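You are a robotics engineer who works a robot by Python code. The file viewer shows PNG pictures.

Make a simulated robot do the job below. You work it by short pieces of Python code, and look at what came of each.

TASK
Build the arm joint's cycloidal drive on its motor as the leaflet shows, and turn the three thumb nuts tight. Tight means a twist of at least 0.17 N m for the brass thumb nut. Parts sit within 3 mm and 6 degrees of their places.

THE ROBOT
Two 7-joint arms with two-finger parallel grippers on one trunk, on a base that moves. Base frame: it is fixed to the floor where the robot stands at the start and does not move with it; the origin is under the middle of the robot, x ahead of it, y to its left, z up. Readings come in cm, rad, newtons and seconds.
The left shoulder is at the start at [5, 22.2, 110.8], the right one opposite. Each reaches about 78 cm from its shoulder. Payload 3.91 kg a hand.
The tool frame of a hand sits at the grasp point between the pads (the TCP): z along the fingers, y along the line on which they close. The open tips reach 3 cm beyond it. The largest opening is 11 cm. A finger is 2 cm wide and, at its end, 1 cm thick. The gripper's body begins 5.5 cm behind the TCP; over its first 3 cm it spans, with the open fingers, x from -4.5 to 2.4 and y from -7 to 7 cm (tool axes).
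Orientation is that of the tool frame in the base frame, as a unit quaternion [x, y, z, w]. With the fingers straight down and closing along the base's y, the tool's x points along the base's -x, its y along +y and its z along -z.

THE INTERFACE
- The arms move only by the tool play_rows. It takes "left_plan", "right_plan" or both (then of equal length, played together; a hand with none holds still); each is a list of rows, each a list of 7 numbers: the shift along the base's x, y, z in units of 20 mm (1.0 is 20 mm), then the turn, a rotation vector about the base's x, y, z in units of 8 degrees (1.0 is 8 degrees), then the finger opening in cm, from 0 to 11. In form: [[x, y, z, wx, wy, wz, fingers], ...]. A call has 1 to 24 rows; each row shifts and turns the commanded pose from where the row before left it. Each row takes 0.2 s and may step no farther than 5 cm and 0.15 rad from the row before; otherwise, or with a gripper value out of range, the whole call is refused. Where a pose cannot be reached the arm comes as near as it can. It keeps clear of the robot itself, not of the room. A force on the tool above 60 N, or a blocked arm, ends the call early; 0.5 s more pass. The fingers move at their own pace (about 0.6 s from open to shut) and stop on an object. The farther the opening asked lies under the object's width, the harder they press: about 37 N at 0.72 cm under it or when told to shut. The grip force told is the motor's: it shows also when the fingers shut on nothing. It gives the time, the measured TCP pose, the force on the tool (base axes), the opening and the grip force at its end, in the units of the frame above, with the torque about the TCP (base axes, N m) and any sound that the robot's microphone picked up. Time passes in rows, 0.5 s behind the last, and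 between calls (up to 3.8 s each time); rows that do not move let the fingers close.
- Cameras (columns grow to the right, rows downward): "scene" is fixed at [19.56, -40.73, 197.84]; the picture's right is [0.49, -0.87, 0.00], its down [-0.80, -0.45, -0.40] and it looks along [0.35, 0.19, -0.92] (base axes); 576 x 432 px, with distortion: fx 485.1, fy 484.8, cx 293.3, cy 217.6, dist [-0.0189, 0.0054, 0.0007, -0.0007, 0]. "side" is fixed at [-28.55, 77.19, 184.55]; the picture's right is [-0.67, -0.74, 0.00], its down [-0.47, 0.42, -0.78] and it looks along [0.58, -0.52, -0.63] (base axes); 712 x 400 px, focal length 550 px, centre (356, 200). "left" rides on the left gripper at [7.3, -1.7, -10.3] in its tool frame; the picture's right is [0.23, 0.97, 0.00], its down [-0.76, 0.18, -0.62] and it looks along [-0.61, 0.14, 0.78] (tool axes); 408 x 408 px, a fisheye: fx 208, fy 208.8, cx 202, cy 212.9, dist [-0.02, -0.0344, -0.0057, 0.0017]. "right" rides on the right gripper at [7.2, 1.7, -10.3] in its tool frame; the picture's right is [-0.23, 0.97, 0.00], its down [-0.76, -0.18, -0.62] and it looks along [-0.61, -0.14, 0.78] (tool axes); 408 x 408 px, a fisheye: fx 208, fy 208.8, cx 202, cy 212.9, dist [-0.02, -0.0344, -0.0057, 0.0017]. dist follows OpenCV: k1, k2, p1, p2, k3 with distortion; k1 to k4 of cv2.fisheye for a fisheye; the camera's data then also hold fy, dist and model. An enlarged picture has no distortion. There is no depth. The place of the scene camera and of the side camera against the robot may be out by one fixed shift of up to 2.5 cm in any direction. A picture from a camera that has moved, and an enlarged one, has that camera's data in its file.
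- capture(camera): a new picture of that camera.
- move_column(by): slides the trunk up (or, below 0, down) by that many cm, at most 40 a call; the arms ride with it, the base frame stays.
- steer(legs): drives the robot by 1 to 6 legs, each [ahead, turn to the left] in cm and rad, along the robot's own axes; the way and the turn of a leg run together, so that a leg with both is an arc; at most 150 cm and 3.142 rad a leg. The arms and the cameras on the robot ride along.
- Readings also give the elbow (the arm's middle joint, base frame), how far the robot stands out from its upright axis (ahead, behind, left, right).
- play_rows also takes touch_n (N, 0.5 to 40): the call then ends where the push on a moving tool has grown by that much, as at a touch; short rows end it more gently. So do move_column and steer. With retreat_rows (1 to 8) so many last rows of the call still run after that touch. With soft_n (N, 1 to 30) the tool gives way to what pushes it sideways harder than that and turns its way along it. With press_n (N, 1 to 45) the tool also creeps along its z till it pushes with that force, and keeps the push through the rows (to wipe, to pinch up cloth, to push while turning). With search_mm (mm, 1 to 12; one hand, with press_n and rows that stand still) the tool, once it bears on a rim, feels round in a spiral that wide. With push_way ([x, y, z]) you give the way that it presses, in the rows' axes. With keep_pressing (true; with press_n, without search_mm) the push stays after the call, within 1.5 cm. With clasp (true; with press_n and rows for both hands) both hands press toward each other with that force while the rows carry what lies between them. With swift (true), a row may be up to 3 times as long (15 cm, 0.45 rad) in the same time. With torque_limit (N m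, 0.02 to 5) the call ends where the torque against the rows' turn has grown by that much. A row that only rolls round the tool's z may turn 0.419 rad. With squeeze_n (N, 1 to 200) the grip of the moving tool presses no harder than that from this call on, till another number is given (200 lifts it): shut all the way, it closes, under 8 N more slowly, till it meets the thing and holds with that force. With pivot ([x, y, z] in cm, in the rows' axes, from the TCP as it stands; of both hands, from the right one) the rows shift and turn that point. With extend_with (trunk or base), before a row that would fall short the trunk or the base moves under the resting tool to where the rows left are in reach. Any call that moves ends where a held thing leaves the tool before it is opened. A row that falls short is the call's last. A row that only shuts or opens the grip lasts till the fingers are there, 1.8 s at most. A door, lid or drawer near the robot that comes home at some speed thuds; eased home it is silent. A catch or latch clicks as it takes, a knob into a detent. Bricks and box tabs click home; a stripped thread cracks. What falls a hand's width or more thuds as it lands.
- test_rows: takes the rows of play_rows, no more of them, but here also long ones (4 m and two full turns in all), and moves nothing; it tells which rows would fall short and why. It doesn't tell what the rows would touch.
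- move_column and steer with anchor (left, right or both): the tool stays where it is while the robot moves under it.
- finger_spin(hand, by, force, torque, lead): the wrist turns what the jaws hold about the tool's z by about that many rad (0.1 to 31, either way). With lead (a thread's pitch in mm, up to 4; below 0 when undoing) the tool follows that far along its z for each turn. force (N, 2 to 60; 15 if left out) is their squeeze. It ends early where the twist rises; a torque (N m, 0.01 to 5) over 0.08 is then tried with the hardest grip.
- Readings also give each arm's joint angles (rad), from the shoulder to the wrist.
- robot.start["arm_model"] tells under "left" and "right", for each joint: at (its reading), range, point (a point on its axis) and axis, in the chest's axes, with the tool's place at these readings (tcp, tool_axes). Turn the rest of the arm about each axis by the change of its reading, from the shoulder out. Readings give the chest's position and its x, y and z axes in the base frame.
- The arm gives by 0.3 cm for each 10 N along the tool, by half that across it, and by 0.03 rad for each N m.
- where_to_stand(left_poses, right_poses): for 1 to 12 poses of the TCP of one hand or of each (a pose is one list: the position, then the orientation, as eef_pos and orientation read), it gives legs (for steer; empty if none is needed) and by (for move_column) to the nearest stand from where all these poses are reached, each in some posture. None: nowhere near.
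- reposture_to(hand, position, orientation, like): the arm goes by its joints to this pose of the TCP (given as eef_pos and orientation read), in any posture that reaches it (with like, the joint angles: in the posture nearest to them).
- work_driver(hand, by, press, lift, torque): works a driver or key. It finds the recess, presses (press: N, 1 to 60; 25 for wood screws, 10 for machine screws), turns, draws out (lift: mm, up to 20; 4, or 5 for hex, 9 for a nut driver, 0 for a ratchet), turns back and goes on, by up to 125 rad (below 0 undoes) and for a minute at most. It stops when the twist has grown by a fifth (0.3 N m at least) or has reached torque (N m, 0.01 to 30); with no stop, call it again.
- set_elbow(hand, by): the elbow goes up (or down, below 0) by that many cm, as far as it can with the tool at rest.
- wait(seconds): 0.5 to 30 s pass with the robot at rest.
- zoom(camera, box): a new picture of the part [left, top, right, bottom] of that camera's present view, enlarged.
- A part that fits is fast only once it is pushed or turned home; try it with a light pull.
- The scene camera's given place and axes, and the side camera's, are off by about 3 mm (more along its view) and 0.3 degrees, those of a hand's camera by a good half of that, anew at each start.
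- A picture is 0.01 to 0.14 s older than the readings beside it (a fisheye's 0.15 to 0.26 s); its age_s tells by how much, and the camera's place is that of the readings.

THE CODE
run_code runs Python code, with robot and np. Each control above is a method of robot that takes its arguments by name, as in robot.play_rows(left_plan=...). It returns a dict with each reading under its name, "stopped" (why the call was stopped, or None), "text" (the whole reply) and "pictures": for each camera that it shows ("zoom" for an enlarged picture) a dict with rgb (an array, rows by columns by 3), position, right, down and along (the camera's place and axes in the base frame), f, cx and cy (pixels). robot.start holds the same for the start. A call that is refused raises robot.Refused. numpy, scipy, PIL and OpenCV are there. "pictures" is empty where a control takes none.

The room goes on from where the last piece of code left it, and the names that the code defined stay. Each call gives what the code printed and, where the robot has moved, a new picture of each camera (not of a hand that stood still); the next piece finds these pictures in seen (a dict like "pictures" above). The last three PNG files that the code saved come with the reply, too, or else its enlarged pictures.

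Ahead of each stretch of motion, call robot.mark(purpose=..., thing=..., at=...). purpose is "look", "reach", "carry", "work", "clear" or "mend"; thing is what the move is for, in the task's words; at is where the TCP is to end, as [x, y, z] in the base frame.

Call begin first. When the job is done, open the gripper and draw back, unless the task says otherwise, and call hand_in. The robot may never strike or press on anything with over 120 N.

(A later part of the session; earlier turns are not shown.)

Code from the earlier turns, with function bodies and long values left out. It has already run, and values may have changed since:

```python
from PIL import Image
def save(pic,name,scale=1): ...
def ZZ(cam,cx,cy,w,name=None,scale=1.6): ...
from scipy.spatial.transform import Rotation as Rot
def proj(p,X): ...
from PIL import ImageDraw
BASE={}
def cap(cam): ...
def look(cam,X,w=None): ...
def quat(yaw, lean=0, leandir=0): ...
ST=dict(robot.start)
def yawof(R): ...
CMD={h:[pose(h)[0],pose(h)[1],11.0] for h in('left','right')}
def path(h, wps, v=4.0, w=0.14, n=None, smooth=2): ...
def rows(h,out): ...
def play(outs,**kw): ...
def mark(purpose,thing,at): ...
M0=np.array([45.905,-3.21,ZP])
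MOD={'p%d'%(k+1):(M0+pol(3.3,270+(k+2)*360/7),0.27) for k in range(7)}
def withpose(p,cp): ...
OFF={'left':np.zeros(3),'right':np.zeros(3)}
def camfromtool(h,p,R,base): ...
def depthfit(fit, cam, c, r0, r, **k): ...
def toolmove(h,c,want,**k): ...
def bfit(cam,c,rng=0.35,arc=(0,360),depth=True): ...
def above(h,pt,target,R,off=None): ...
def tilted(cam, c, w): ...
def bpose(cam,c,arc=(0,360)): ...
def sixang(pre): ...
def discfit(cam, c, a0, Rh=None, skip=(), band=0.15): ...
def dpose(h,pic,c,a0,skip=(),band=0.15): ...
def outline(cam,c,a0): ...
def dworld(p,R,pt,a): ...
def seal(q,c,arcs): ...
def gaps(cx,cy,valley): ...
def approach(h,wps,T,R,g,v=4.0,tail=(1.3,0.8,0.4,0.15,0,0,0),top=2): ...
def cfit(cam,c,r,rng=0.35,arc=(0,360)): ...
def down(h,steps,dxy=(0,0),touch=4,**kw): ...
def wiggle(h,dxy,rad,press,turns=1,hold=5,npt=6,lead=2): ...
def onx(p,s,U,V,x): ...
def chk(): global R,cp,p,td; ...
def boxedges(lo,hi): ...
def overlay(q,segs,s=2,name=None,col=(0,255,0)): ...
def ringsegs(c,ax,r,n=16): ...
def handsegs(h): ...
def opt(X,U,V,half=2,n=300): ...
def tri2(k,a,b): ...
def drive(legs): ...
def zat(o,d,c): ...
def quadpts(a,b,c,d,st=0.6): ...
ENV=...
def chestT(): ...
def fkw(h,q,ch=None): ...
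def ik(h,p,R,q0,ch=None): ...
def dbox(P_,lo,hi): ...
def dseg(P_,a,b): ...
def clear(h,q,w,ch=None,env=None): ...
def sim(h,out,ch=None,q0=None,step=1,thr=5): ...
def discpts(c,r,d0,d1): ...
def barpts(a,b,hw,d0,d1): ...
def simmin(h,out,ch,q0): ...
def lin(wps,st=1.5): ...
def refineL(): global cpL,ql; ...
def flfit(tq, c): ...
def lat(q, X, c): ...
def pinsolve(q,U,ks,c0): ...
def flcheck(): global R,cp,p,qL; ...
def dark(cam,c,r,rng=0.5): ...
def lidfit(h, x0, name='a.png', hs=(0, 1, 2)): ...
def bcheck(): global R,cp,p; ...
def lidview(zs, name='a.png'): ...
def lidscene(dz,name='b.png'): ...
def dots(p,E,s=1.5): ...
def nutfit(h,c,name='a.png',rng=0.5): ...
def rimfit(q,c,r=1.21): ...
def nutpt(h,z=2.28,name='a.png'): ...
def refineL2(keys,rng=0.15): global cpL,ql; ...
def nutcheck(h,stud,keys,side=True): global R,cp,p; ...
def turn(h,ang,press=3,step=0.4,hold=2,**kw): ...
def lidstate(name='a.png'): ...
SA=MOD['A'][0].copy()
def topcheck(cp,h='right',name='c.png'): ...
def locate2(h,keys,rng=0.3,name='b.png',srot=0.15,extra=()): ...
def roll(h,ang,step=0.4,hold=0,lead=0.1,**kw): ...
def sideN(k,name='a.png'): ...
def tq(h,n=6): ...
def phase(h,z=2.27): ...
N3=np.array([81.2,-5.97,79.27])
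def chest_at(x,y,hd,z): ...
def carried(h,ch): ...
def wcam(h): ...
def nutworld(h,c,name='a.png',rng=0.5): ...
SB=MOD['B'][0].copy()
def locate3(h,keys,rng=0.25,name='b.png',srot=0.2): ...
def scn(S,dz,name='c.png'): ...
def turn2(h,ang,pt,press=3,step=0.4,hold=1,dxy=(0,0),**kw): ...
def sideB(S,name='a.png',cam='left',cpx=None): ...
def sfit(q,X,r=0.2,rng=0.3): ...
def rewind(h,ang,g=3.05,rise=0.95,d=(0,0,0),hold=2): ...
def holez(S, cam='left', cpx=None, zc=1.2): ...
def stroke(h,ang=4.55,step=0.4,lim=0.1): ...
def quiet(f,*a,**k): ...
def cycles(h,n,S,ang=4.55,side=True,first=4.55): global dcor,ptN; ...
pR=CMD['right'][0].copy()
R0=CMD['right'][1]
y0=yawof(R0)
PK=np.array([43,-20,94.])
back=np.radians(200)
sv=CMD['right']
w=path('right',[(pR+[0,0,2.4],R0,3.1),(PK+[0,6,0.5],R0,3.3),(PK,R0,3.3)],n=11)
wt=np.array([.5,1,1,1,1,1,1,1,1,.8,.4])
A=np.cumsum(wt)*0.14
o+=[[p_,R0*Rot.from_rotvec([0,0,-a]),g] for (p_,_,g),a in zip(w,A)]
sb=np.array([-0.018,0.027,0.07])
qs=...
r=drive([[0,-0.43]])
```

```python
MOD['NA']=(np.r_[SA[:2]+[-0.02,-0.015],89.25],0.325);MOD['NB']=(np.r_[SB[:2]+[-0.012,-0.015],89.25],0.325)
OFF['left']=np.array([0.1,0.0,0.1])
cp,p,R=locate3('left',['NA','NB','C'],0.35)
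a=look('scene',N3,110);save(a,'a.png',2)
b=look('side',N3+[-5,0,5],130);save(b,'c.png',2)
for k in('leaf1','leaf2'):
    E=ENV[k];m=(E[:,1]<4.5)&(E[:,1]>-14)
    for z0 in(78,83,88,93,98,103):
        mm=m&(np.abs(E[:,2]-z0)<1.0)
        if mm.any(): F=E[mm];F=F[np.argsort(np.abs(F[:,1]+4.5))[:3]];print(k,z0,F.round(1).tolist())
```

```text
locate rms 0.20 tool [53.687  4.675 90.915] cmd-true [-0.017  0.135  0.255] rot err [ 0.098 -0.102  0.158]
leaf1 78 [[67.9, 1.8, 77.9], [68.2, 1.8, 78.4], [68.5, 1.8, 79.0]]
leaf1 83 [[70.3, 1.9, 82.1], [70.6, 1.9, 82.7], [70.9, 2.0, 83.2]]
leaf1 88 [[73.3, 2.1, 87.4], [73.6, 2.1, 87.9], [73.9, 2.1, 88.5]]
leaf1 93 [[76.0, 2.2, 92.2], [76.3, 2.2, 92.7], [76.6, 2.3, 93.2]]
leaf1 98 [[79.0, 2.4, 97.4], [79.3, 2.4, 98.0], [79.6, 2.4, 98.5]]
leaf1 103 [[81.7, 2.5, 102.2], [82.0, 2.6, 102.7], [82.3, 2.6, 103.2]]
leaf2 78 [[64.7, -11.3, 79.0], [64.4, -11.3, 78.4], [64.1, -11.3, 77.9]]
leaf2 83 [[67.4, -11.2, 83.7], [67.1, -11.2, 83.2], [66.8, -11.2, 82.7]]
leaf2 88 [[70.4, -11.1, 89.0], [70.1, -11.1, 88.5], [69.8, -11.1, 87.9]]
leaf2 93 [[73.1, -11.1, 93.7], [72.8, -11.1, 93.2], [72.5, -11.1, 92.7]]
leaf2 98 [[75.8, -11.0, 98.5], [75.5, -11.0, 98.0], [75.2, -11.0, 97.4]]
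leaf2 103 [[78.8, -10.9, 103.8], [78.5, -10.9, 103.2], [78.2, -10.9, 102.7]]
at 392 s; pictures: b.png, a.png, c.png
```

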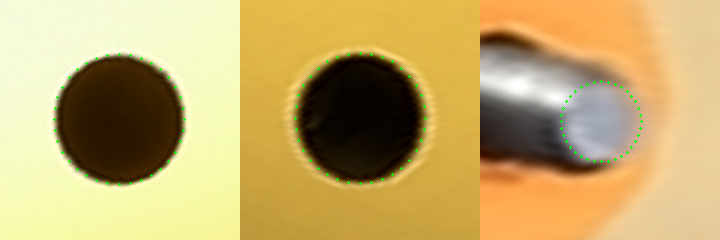

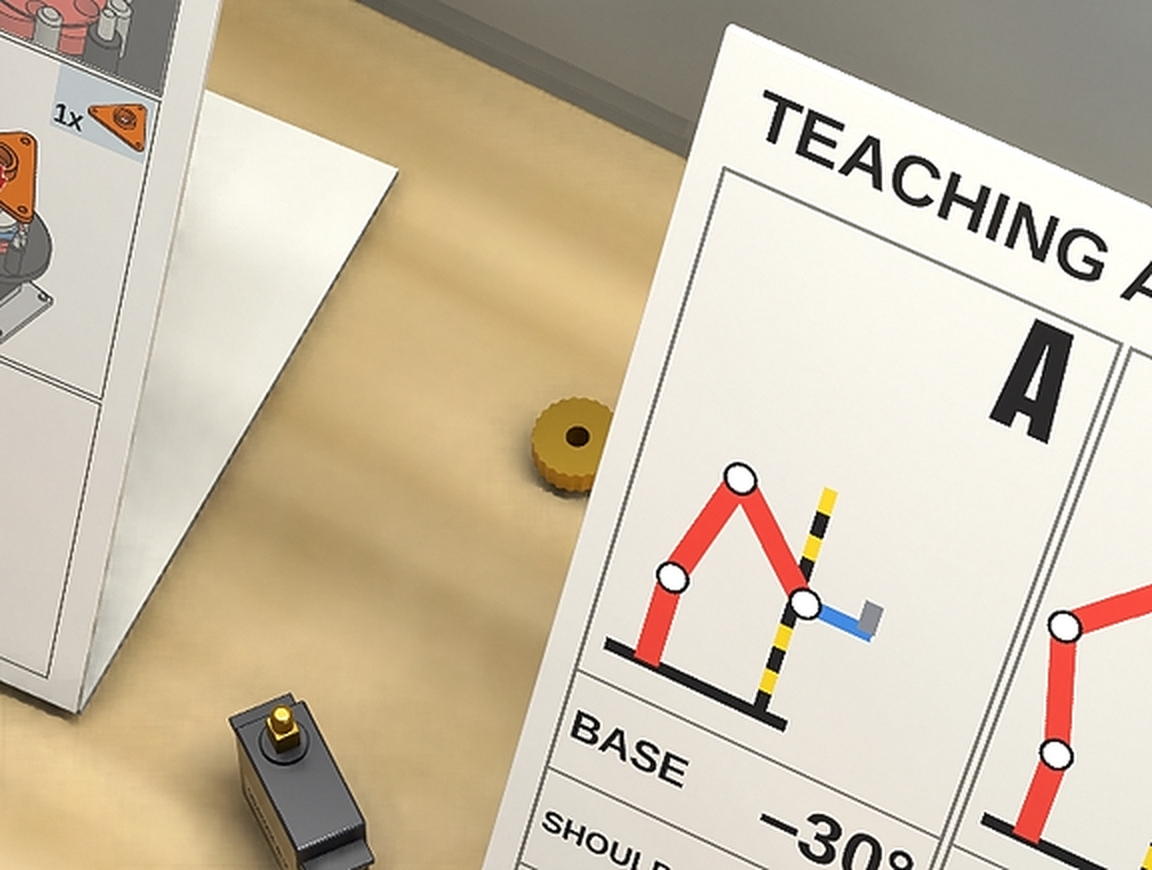

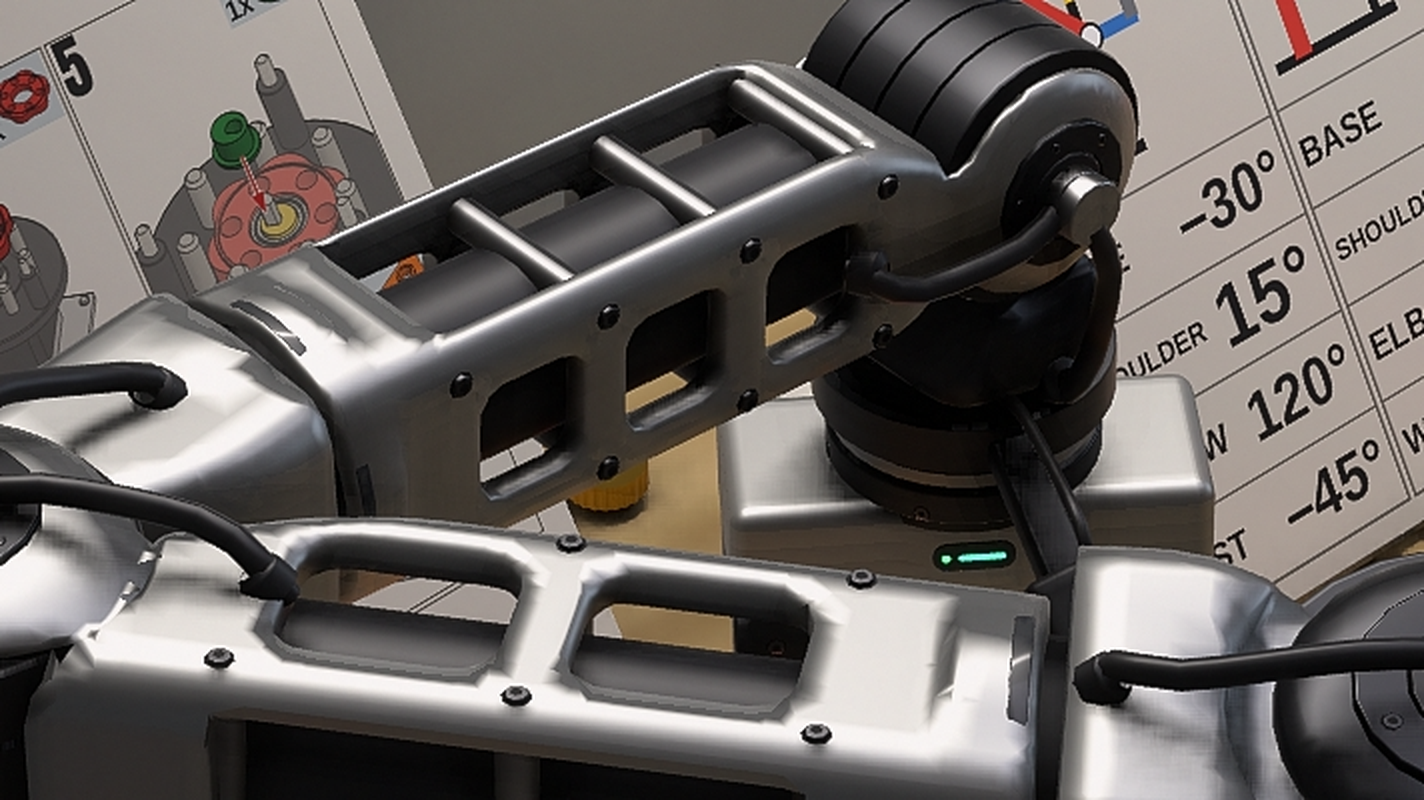

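```python
EN=np.array([64,-4.45+0.12,88.3]);R0=quat(0)
o=path('left',[([58.5,-2.5,90.5],quat(-8),3.5),(EN,R0,3.5)],v=3.0);o+=[o[-1]]*3
q=sim('left',o,step=2,thr=6)
sv=CMD['left'];CMD['left']=o[-1]
o2=path('left',[([73,EN[1],87.6],None,None),([77,EN[1]-0.05,85.7],None,None),(N3+[0,0.12,2.27+2.6],None,None)],v=1.5);CMD['left']=sv
print('--');q=sim('left',o2+[[N3+[0,0.1,2.3],R0,3.5]],q0=q,step=1,thr=3)
print(robot.test_rows(left_plan=rows('left',o+o2[::2]+[[N3+[0,0.1,2.3],R0,3.5]]))['text'])
mark('reach','thumb nut 3',EN)
r=play({'left':o})
ZZ('left',200,200,300,'a.png',3)
a=look('scene',[72,-4.5,92],130);save(a,'b.png',2)
```

```text
0 [54.4  3.7 91.1] yaw -32 e 0.0 elb [ 52.  32. 112.] q7 -2.15 {'motor': (3.9, 'fing')}
2 [56.6  0.3 90.8] yaw -19 e 0.0 elb [ 54.  29. 112.] q7 -1.91 {'motor': (3.6, 'fing')}
4 [59.6 -2.7 90. ] yaw -7 e 0.0 elb [ 56.  26. 112.] q7 -1.75 {}
6 [63.1 -4.  88.7] yaw -1 e 0.0 elb [ 57.  24. 112.] q7 -1.74 {'leaf2': (5.5, 'fing'), 'servo': (3.3, 'fing')}
8 [64.  -4.3 88.3] yaw -0 e 0.0 elb [ 57.  23. 112.] q7 -1.75 {'leaf2': (4.6, 'fing'), 'servo': (2.5, 'fing')}
10 [64.  -4.3 88.3] yaw -0 e 0.0 elb [ 57.  23. 112.] q7 -1.75 {'leaf2': (4.6, 'fing'), 'servo': (2.5, 'fing')}
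--
0 [64.8 -4.3 88.2] yaw -0 e 0.0 elb [ 57.  23. 112.] q7 -1.78 {'servo': (2.2, 'fing')}
1 [66.  -4.3 88.1] yaw -0 e 0.0 elb [ 57.  23. 112.] q7 -1.82 {'servo': (2.1, 'fing')}
2 [67.4 -4.3 88. ] yaw -0 e 0.0 elb [ 57.  22. 111.] q7 -1.87 {'servo': (2.0, 'fing')}
3 [68.7 -4.3 87.9] yaw -0 e 0.0 elb [ 57.  22. 111.] q7 -1.91 {'leaf2': (2.0, 'body'), 'servo': (1.9, 'fing')}
4 [70.  -4.3 87.8] yaw -0 e 0.0 elb [ 57.  21. 111.] q7 -1.96 {'leaf2': (1.3, 'body'), 'servo': (1.8, 'fing')}
5 [71.4 -4.3 87.7] yaw -0 e 0.0 elb [ 58.  21. 111.] q7 -2.00 {'leaf2': (1.2, 'body'), 'leaf1': (2.7, 'body'), 'servo': (1.7, 'fing')}
6 [72.7 -4.3 87.5] yaw -0 e 0.0 elb [ 58.  20. 111.] q7 -2.05 {'leaf2': (1.2, 'body'), 'leaf1': (1.6, 'body'), 'servo': (1.9, 'fing')}
7 [74.  -4.3 87.1] yaw -0 e 0.0 elb [ 58.  19. 111.] q7 -2.10 {'leaf2': (1.2, 'body'), 'leaf1': (1.1, 'body'), 'servo': (2.7, 'fing')}
8 [75.2 -4.4 86.6] yaw -0 e 0.0 elb [ 58.  18. 110.] q7 -2.15 {'leaf2': (1.2, 'body'), 'leaf1': (1.1, 'body')}
9 [76.4 -4.4 86. ] yaw -0 e 0.0 elb [ 58.  17. 110.] q7 -2.20 {'leaf2': (1.1, 'body'), 'leaf1': (1.1, 'body')}
10 [77.6 -4.6 85.5] yaw -0 e 0.0 elb [ 58.  16. 110.] q7 -2.25 {'leaf2': (1.4, 'body'), 'leaf1': (1.3, 'body')}
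11 [78.8 -5.  85. ] yaw -0 e 0.0 elb [ 58.  15. 109.] q7 -2.31 {'leaf2': (1.8, 'wrist'), 'leaf1': (1.8, 'body')}
12 [79.9 -5.4 84.6] yaw -0 e 0.0 elb [ 58.  13. 109.] q7 -2.36 {'leaf2': (1.4, 'wrist'), 'leaf1': (2.2, 'body')}
13 [80.7 -5.7 84.3] yaw -0 e 0.0 elb [ 58.  12. 108.] q7 -2.42 {'leaf2': (1.2, 'wrist'), 'leaf1': (2.7, 'body')}
14 [81.2 -5.8 84.1] yaw -0 e 0.0 elb [ 58.  11. 108.] q7 -2.45 {'leaf2': (1.1, 'conn')}
15 [81.2 -5.9 81.6] yaw -0 e 0.0 elb [ 58.  10. 107.] q7 -2.48 {'leaf2': (1.6, 'conn'), 'leaf1': (2.7, 'fore')}
every row is in reach
left t=393.9 pos [64.   -4.13 88.29] err [ 0.    0.2  -0.01] yaw 0.1 rerr [0.11 0.23 0.11] F [0.2, 0.2, 0.0] M [-0.02, 0.01, 0.01] w 3.48 0.1 
   q [1.662, 0.948, -1.787, 1.778, -1.545, 1.424, -1.754] elb [56.91, 23.43, 111.58] chest [12.57, -2.01, 110.22]
stopped: None ["left joints allow a turn about the tool's z of: [1.222, -4.712]", 'stops so far: 1']
at 394 s; pictures: scene, left, side, a.png, b.png
```

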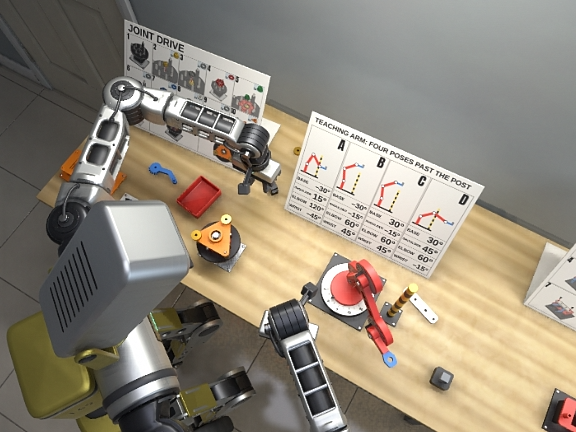

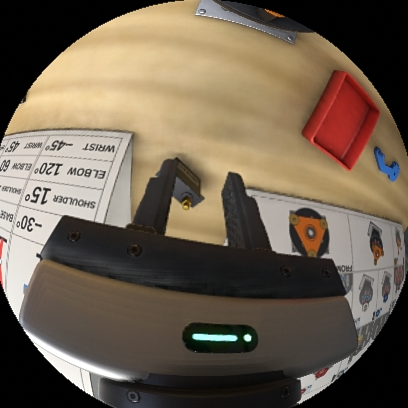

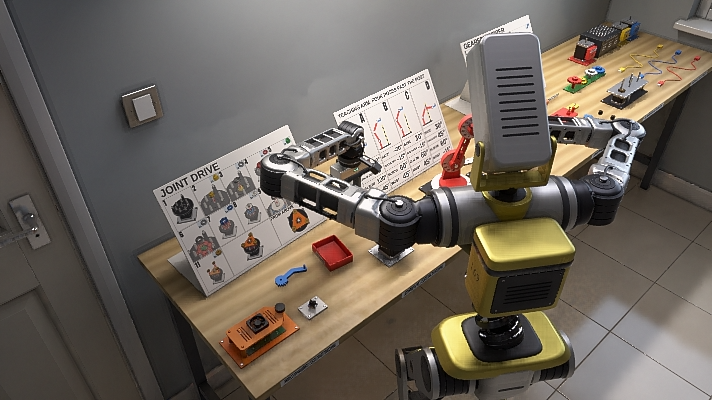

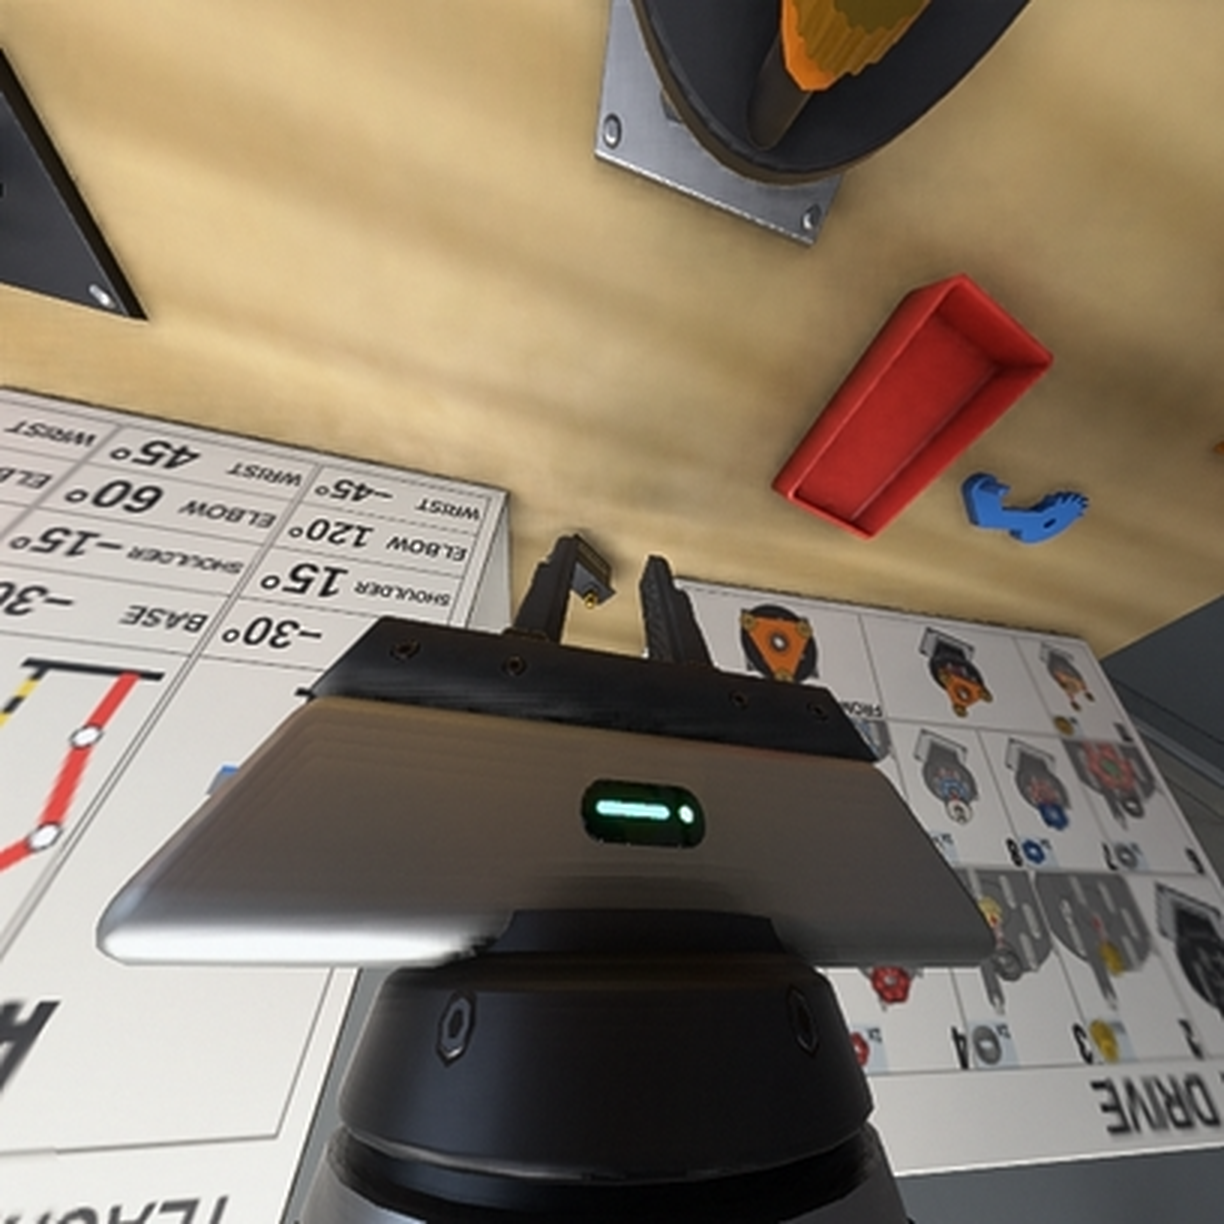

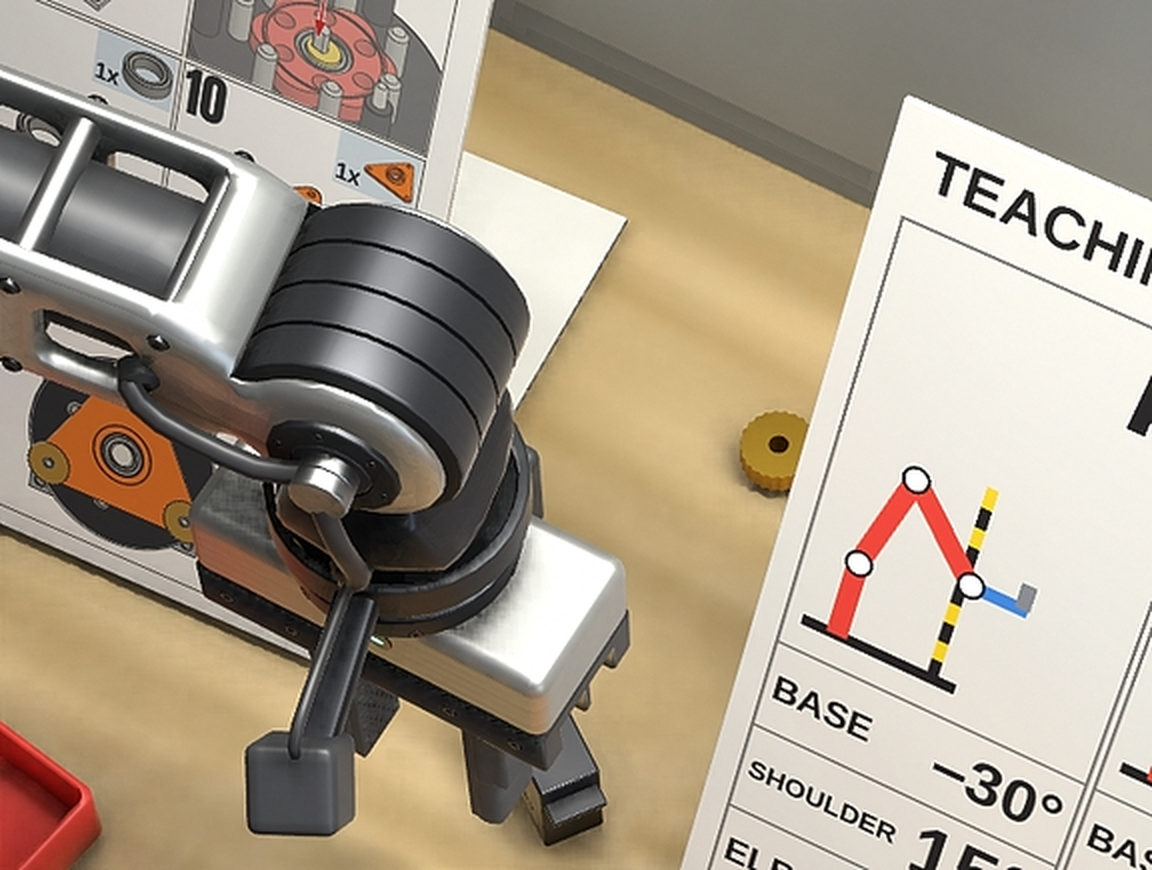

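```python
def over(p,segs,s=2):
    im=Image.fromarray(np.asarray(p['rgb']).astype(np.uint8));im=im.resize((int(im.width*s),int(im.height*s)),Image.LANCZOS);dr=ImageDraw.Draw(im)
    for a,b,col in segs:
        P=np.linspace(a,b,30);
        for u,v in proj(p,P): dr.ellipse([(u+.5)*s-1.5,(v+.5)*s-1.5,(u+.5)*s+.5,(v+.5)*s+.5],fill=col)
    return im
e1=([67.9,1.8,77.9],[82.9,2.63,104.3],(255,0,255));e2=([64.1,-11.3,77.9],[79.1,-10.9,104.4],(255,0,255))
pt=np.array(ST['left_eef_pos'])-[0,0.13,0.2];Rt=Rot.from_quat(ST['left_orientation'])
box=[]
for z in(-5.5,-9.6):
    C=[pt+Rt.apply([x,y,z]) for x,y in((2.4,5.5),(2.4,-5.5),(-2.4,-5.5),(-2.4,5.5))];box+=[(C[i],C[(i+1)%4],(0,255,0)) for i in range(4)]
cw=camfromtool('left',pt,Rt,(cap('left'),BASE['left'])[1]);ql=withpose(ZZ('left',200,230,220),cw)
over(ql,[e1,e2],3).save('a.png')
over(look('scene',[70,-4.5,92],130),[e1,e2]+box).save('b.png')
over(look('side',[70,-4.5,94],150),[e1,e2]+box).save('c.png')
```

```text
at 394 s; pictures: a.png, b.png, c.png
```

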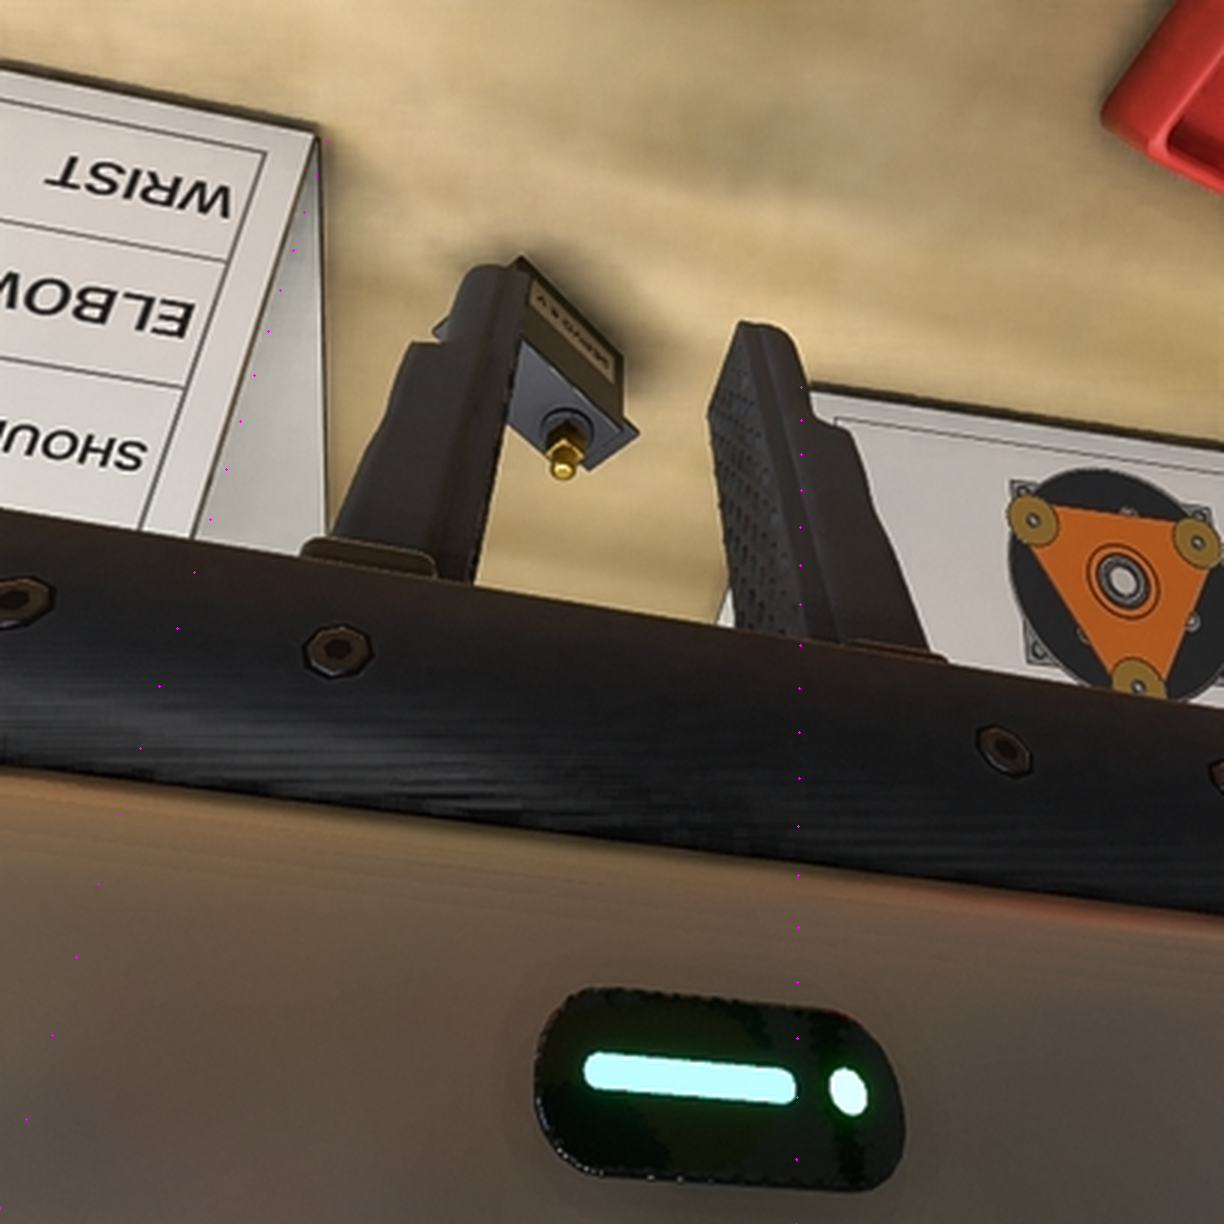

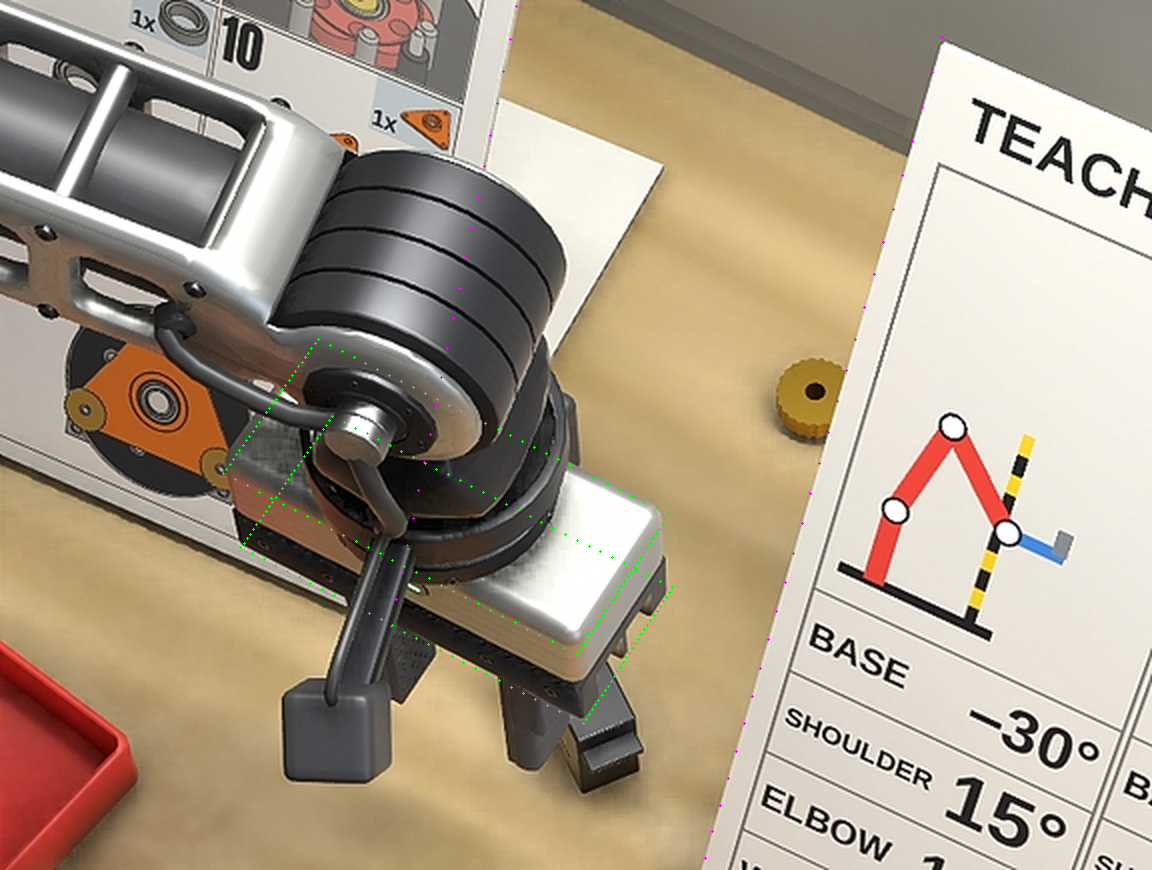

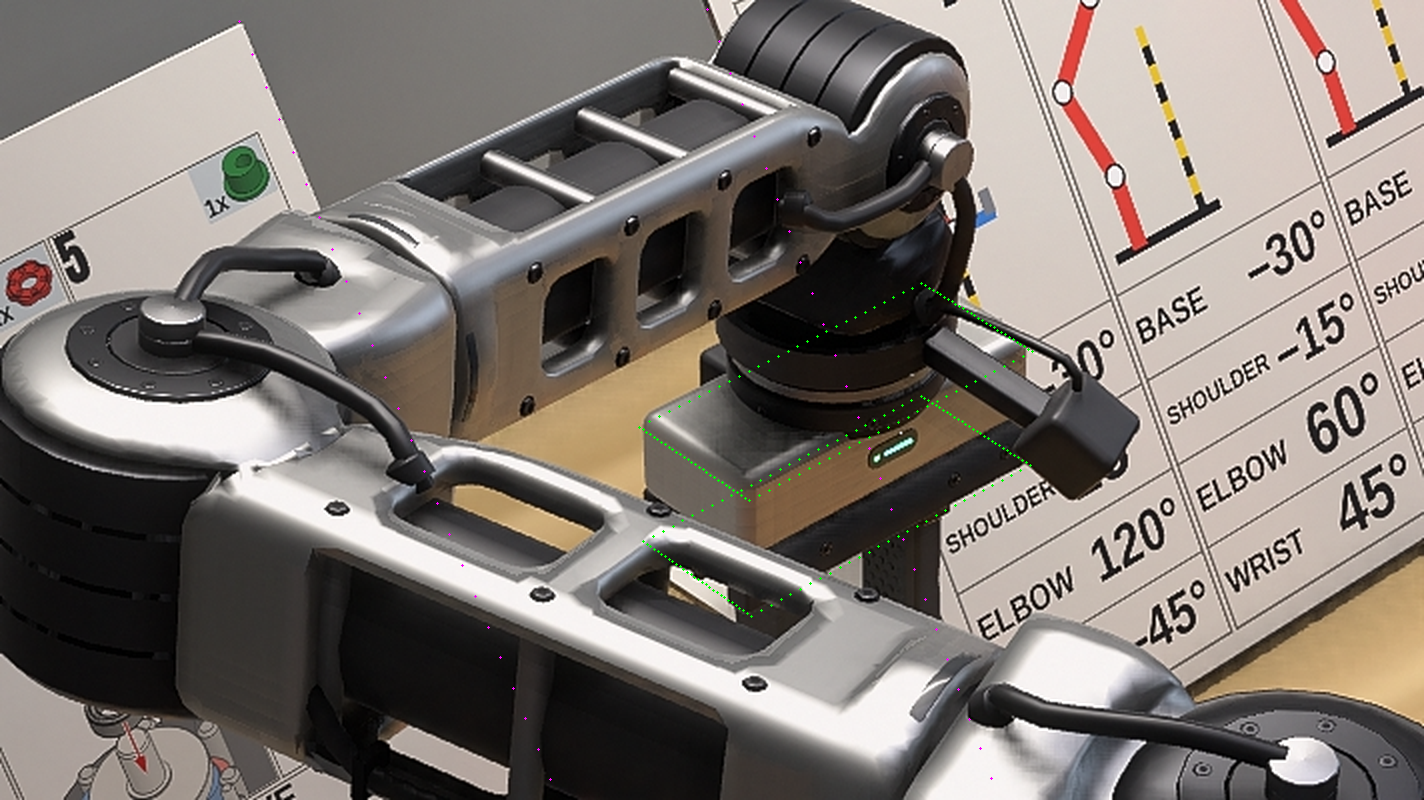

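```python
Y=-4.53
o2=path('left',[([67,Y,88.0],None,None),([73,Y,87.5],None,None),([77,Y-0.05,85.3],None,None),([N3[0],N3[1]+0.2,83.8],None,None)],v=1.6);o2+=[o2[-1]]*1
mark('reach','thumb nut 3',o2[-1][0])
r=play({'left':o2},touch_n=4)
q=sim('left',[CMD['left'],[N3+[0,0.1,2.3],R0,3.5]],thr=4)
ptN=nutpt('left',4.5)
a=look('scene',[78,-4.5,95],130);save(a,'b.png',2)
```

```text
left t=401.6 pos [81.16 -5.83 83.65] err [-0.04 -0.06 -0.15] yaw 0.1 rerr [0.11 0.34 0.11] F [0.3, -1.3, 0.5] M [-0.02, -0.03, 0.01] w 3.48 0.0 
   q [1.485, 0.52, -1.723, 0.658, -1.459, 1.398, -2.443] elb [58.14, 11.05, 107.37] chest [12.57, -2.02, 110.22]
stopped: None ["left joints allow a turn about the tool's z of: [0.524, -5.411]", 'stops so far: 1']
0 [81.2 -5.8 83.8] yaw -0 e 0.0 elb [ 58.  11. 108.] q7 -2.44 {'leaf2': (1.3, 'conn'), 'leaf1': (3.1, 'fore')}
1 [81.2 -5.9 81.6] yaw -0 e 0.0 elb [ 58.  10. 106.] q7 -2.46 {'leaf2': (1.6, 'conn'), 'leaf1': (2.6, 'fore')}
hole [-0.235 -0.189  4.5  ] 0.2831 0.64 far rim [-0.228 -0.204  4.5  ] 1.2621 0.62 rim [-0.191 -0.199  4.5  ] 1.276 0.5
nut in tool [-0.234 -0.189  4.498] 1.2222 0.0089
at 402 s; pictures: scene, left, side, a.png, b.png
```

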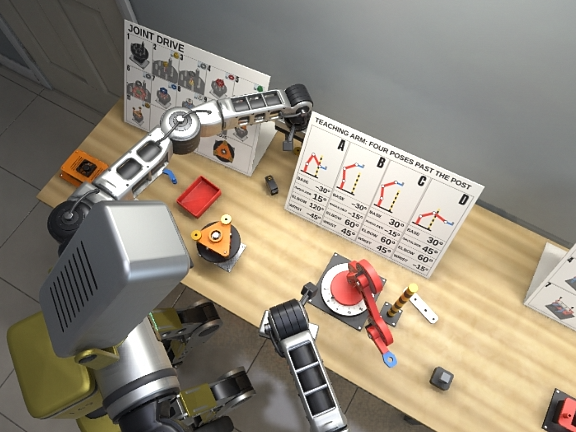

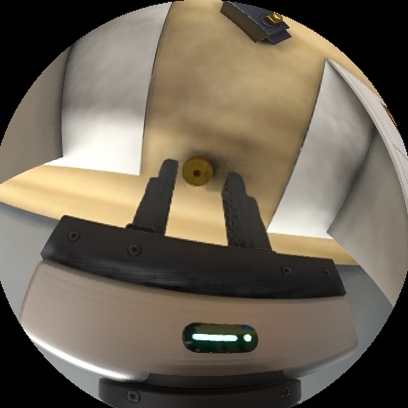

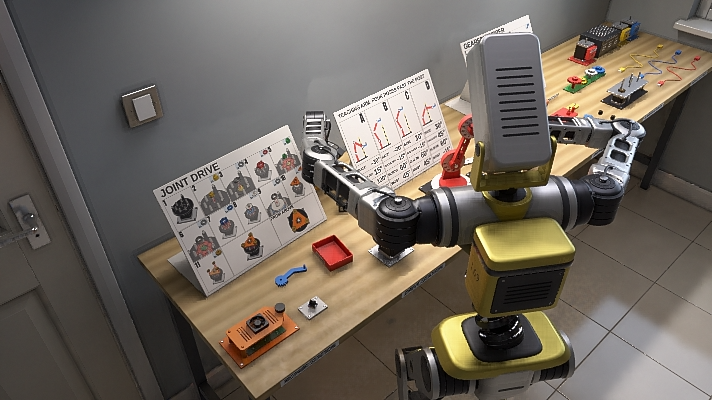

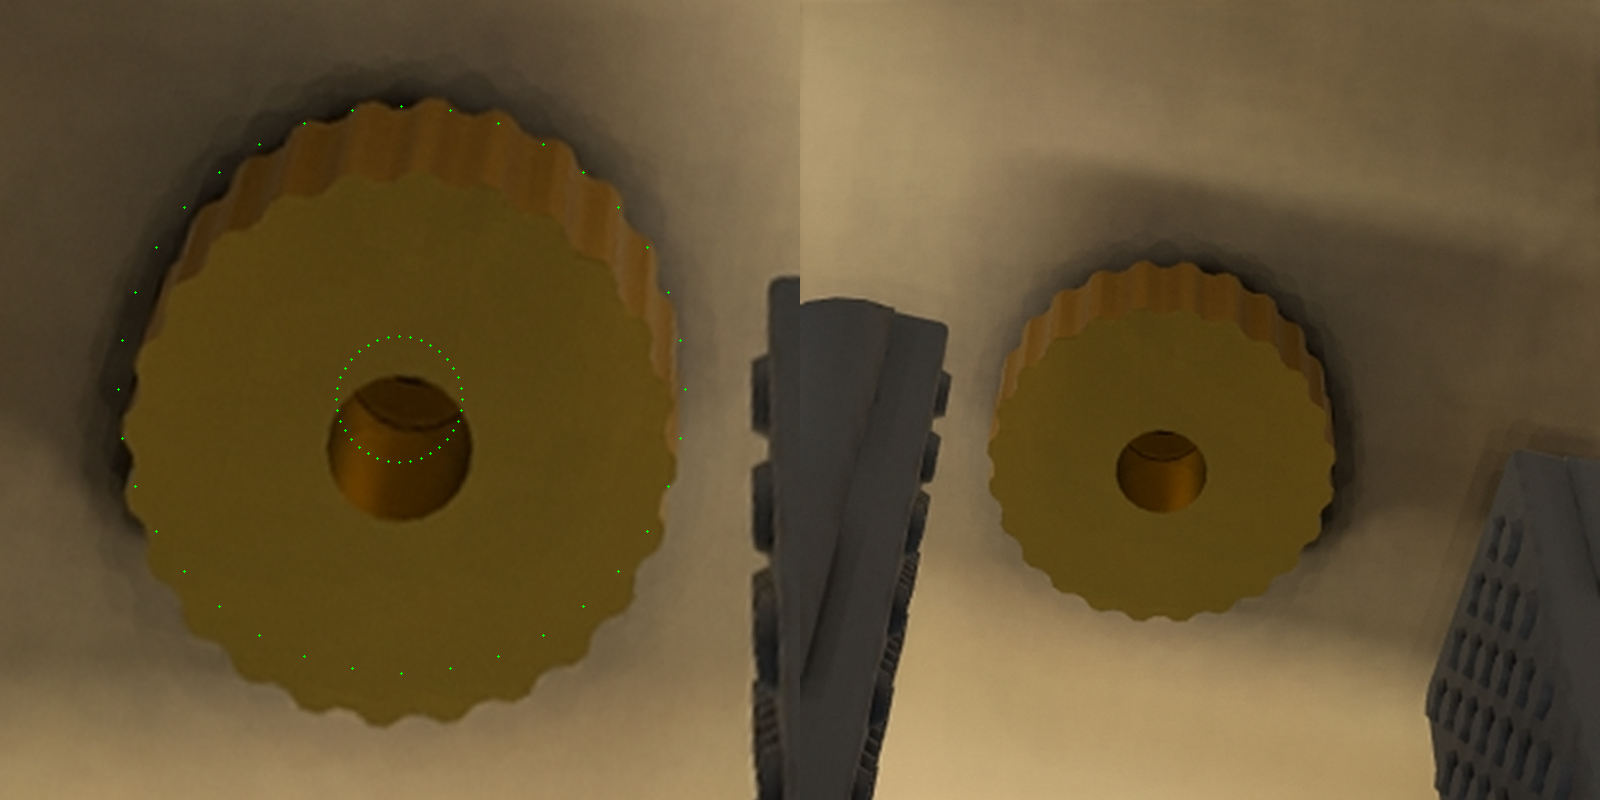

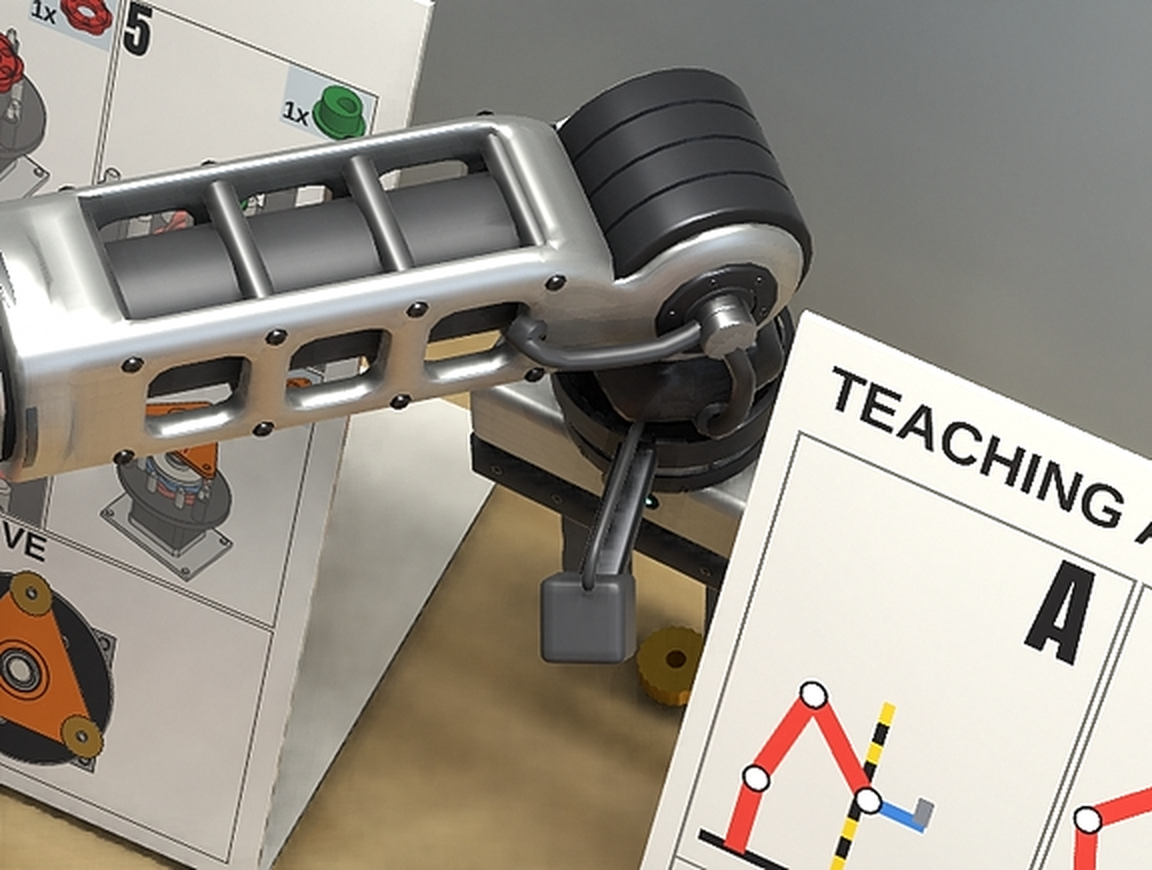

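```python
def nutpt(h,z=2.28,name='a.png',c0=(0,0),rng=0.25):
    qn,hc,hr,oc,orr=nutfit(h,[c0[0],c0[1],z],name,rng=rng);c,rm,am=rimfit(qn,hc);o=np.array(qn['position']);pt=o+(hc-o)*1.222/rm;print('nut in tool',pt,rm,am);return pt
ptN=nutpt('left',4.5,c0=(-0.45,-0.19),rng=0.1)
if abs(ptN[2]-4.45)<0.25:
    mark('reach','thumb nut 3',CMD['left'][0]+[0.4,-0.15,-2.2])
    r=toolmove('left',ptN,[0,0.05,2.3],g=3.3,n=4,hold=3)
    ptN=nutpt('left',2.3,'c.png')
```

```text
hole [-0.451 -0.192  4.5  ] 0.3272 1.0 far rim [-0.451 -0.204  4.5  ] 1.228 0.78 rim [-0.454 -0.189  4.5  ] 1.2133 0.66
nut in tool [-0.436 -0.194  4.47 ] 1.2245 0.0277
left t=403.1 pos [81.56 -6.06 81.55] err [-0.076 -0.046 -0.08 ] yaw 0.1 rerr [0.11 0.34 0.11] F [0.3, -0.3, 1.2] M [0.04, -0.04, -0.04] w 3.26 0.1 
   q [1.438, 0.456, -1.716, 0.534, -1.454, 1.37, -2.505] elb [57.97, 9.31, 106.11] chest [12.57, -2.02, 110.22]
stopped: None ["left joints allow a turn about the tool's z of: [0.524, -5.411]", 'stops so far: 1']
hole [0.123 0.154 2.3  ] 0.3268 1.0 far rim [0.124 0.141 2.3  ] 1.226 0.82 rim [0.116 0.164 2.3  ] 1.2254 0.72
nut in tool [0.149 0.147 2.255] 1.2264 0.0276
at 403 s; pictures: scene, left, side, a.png, c.png
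```

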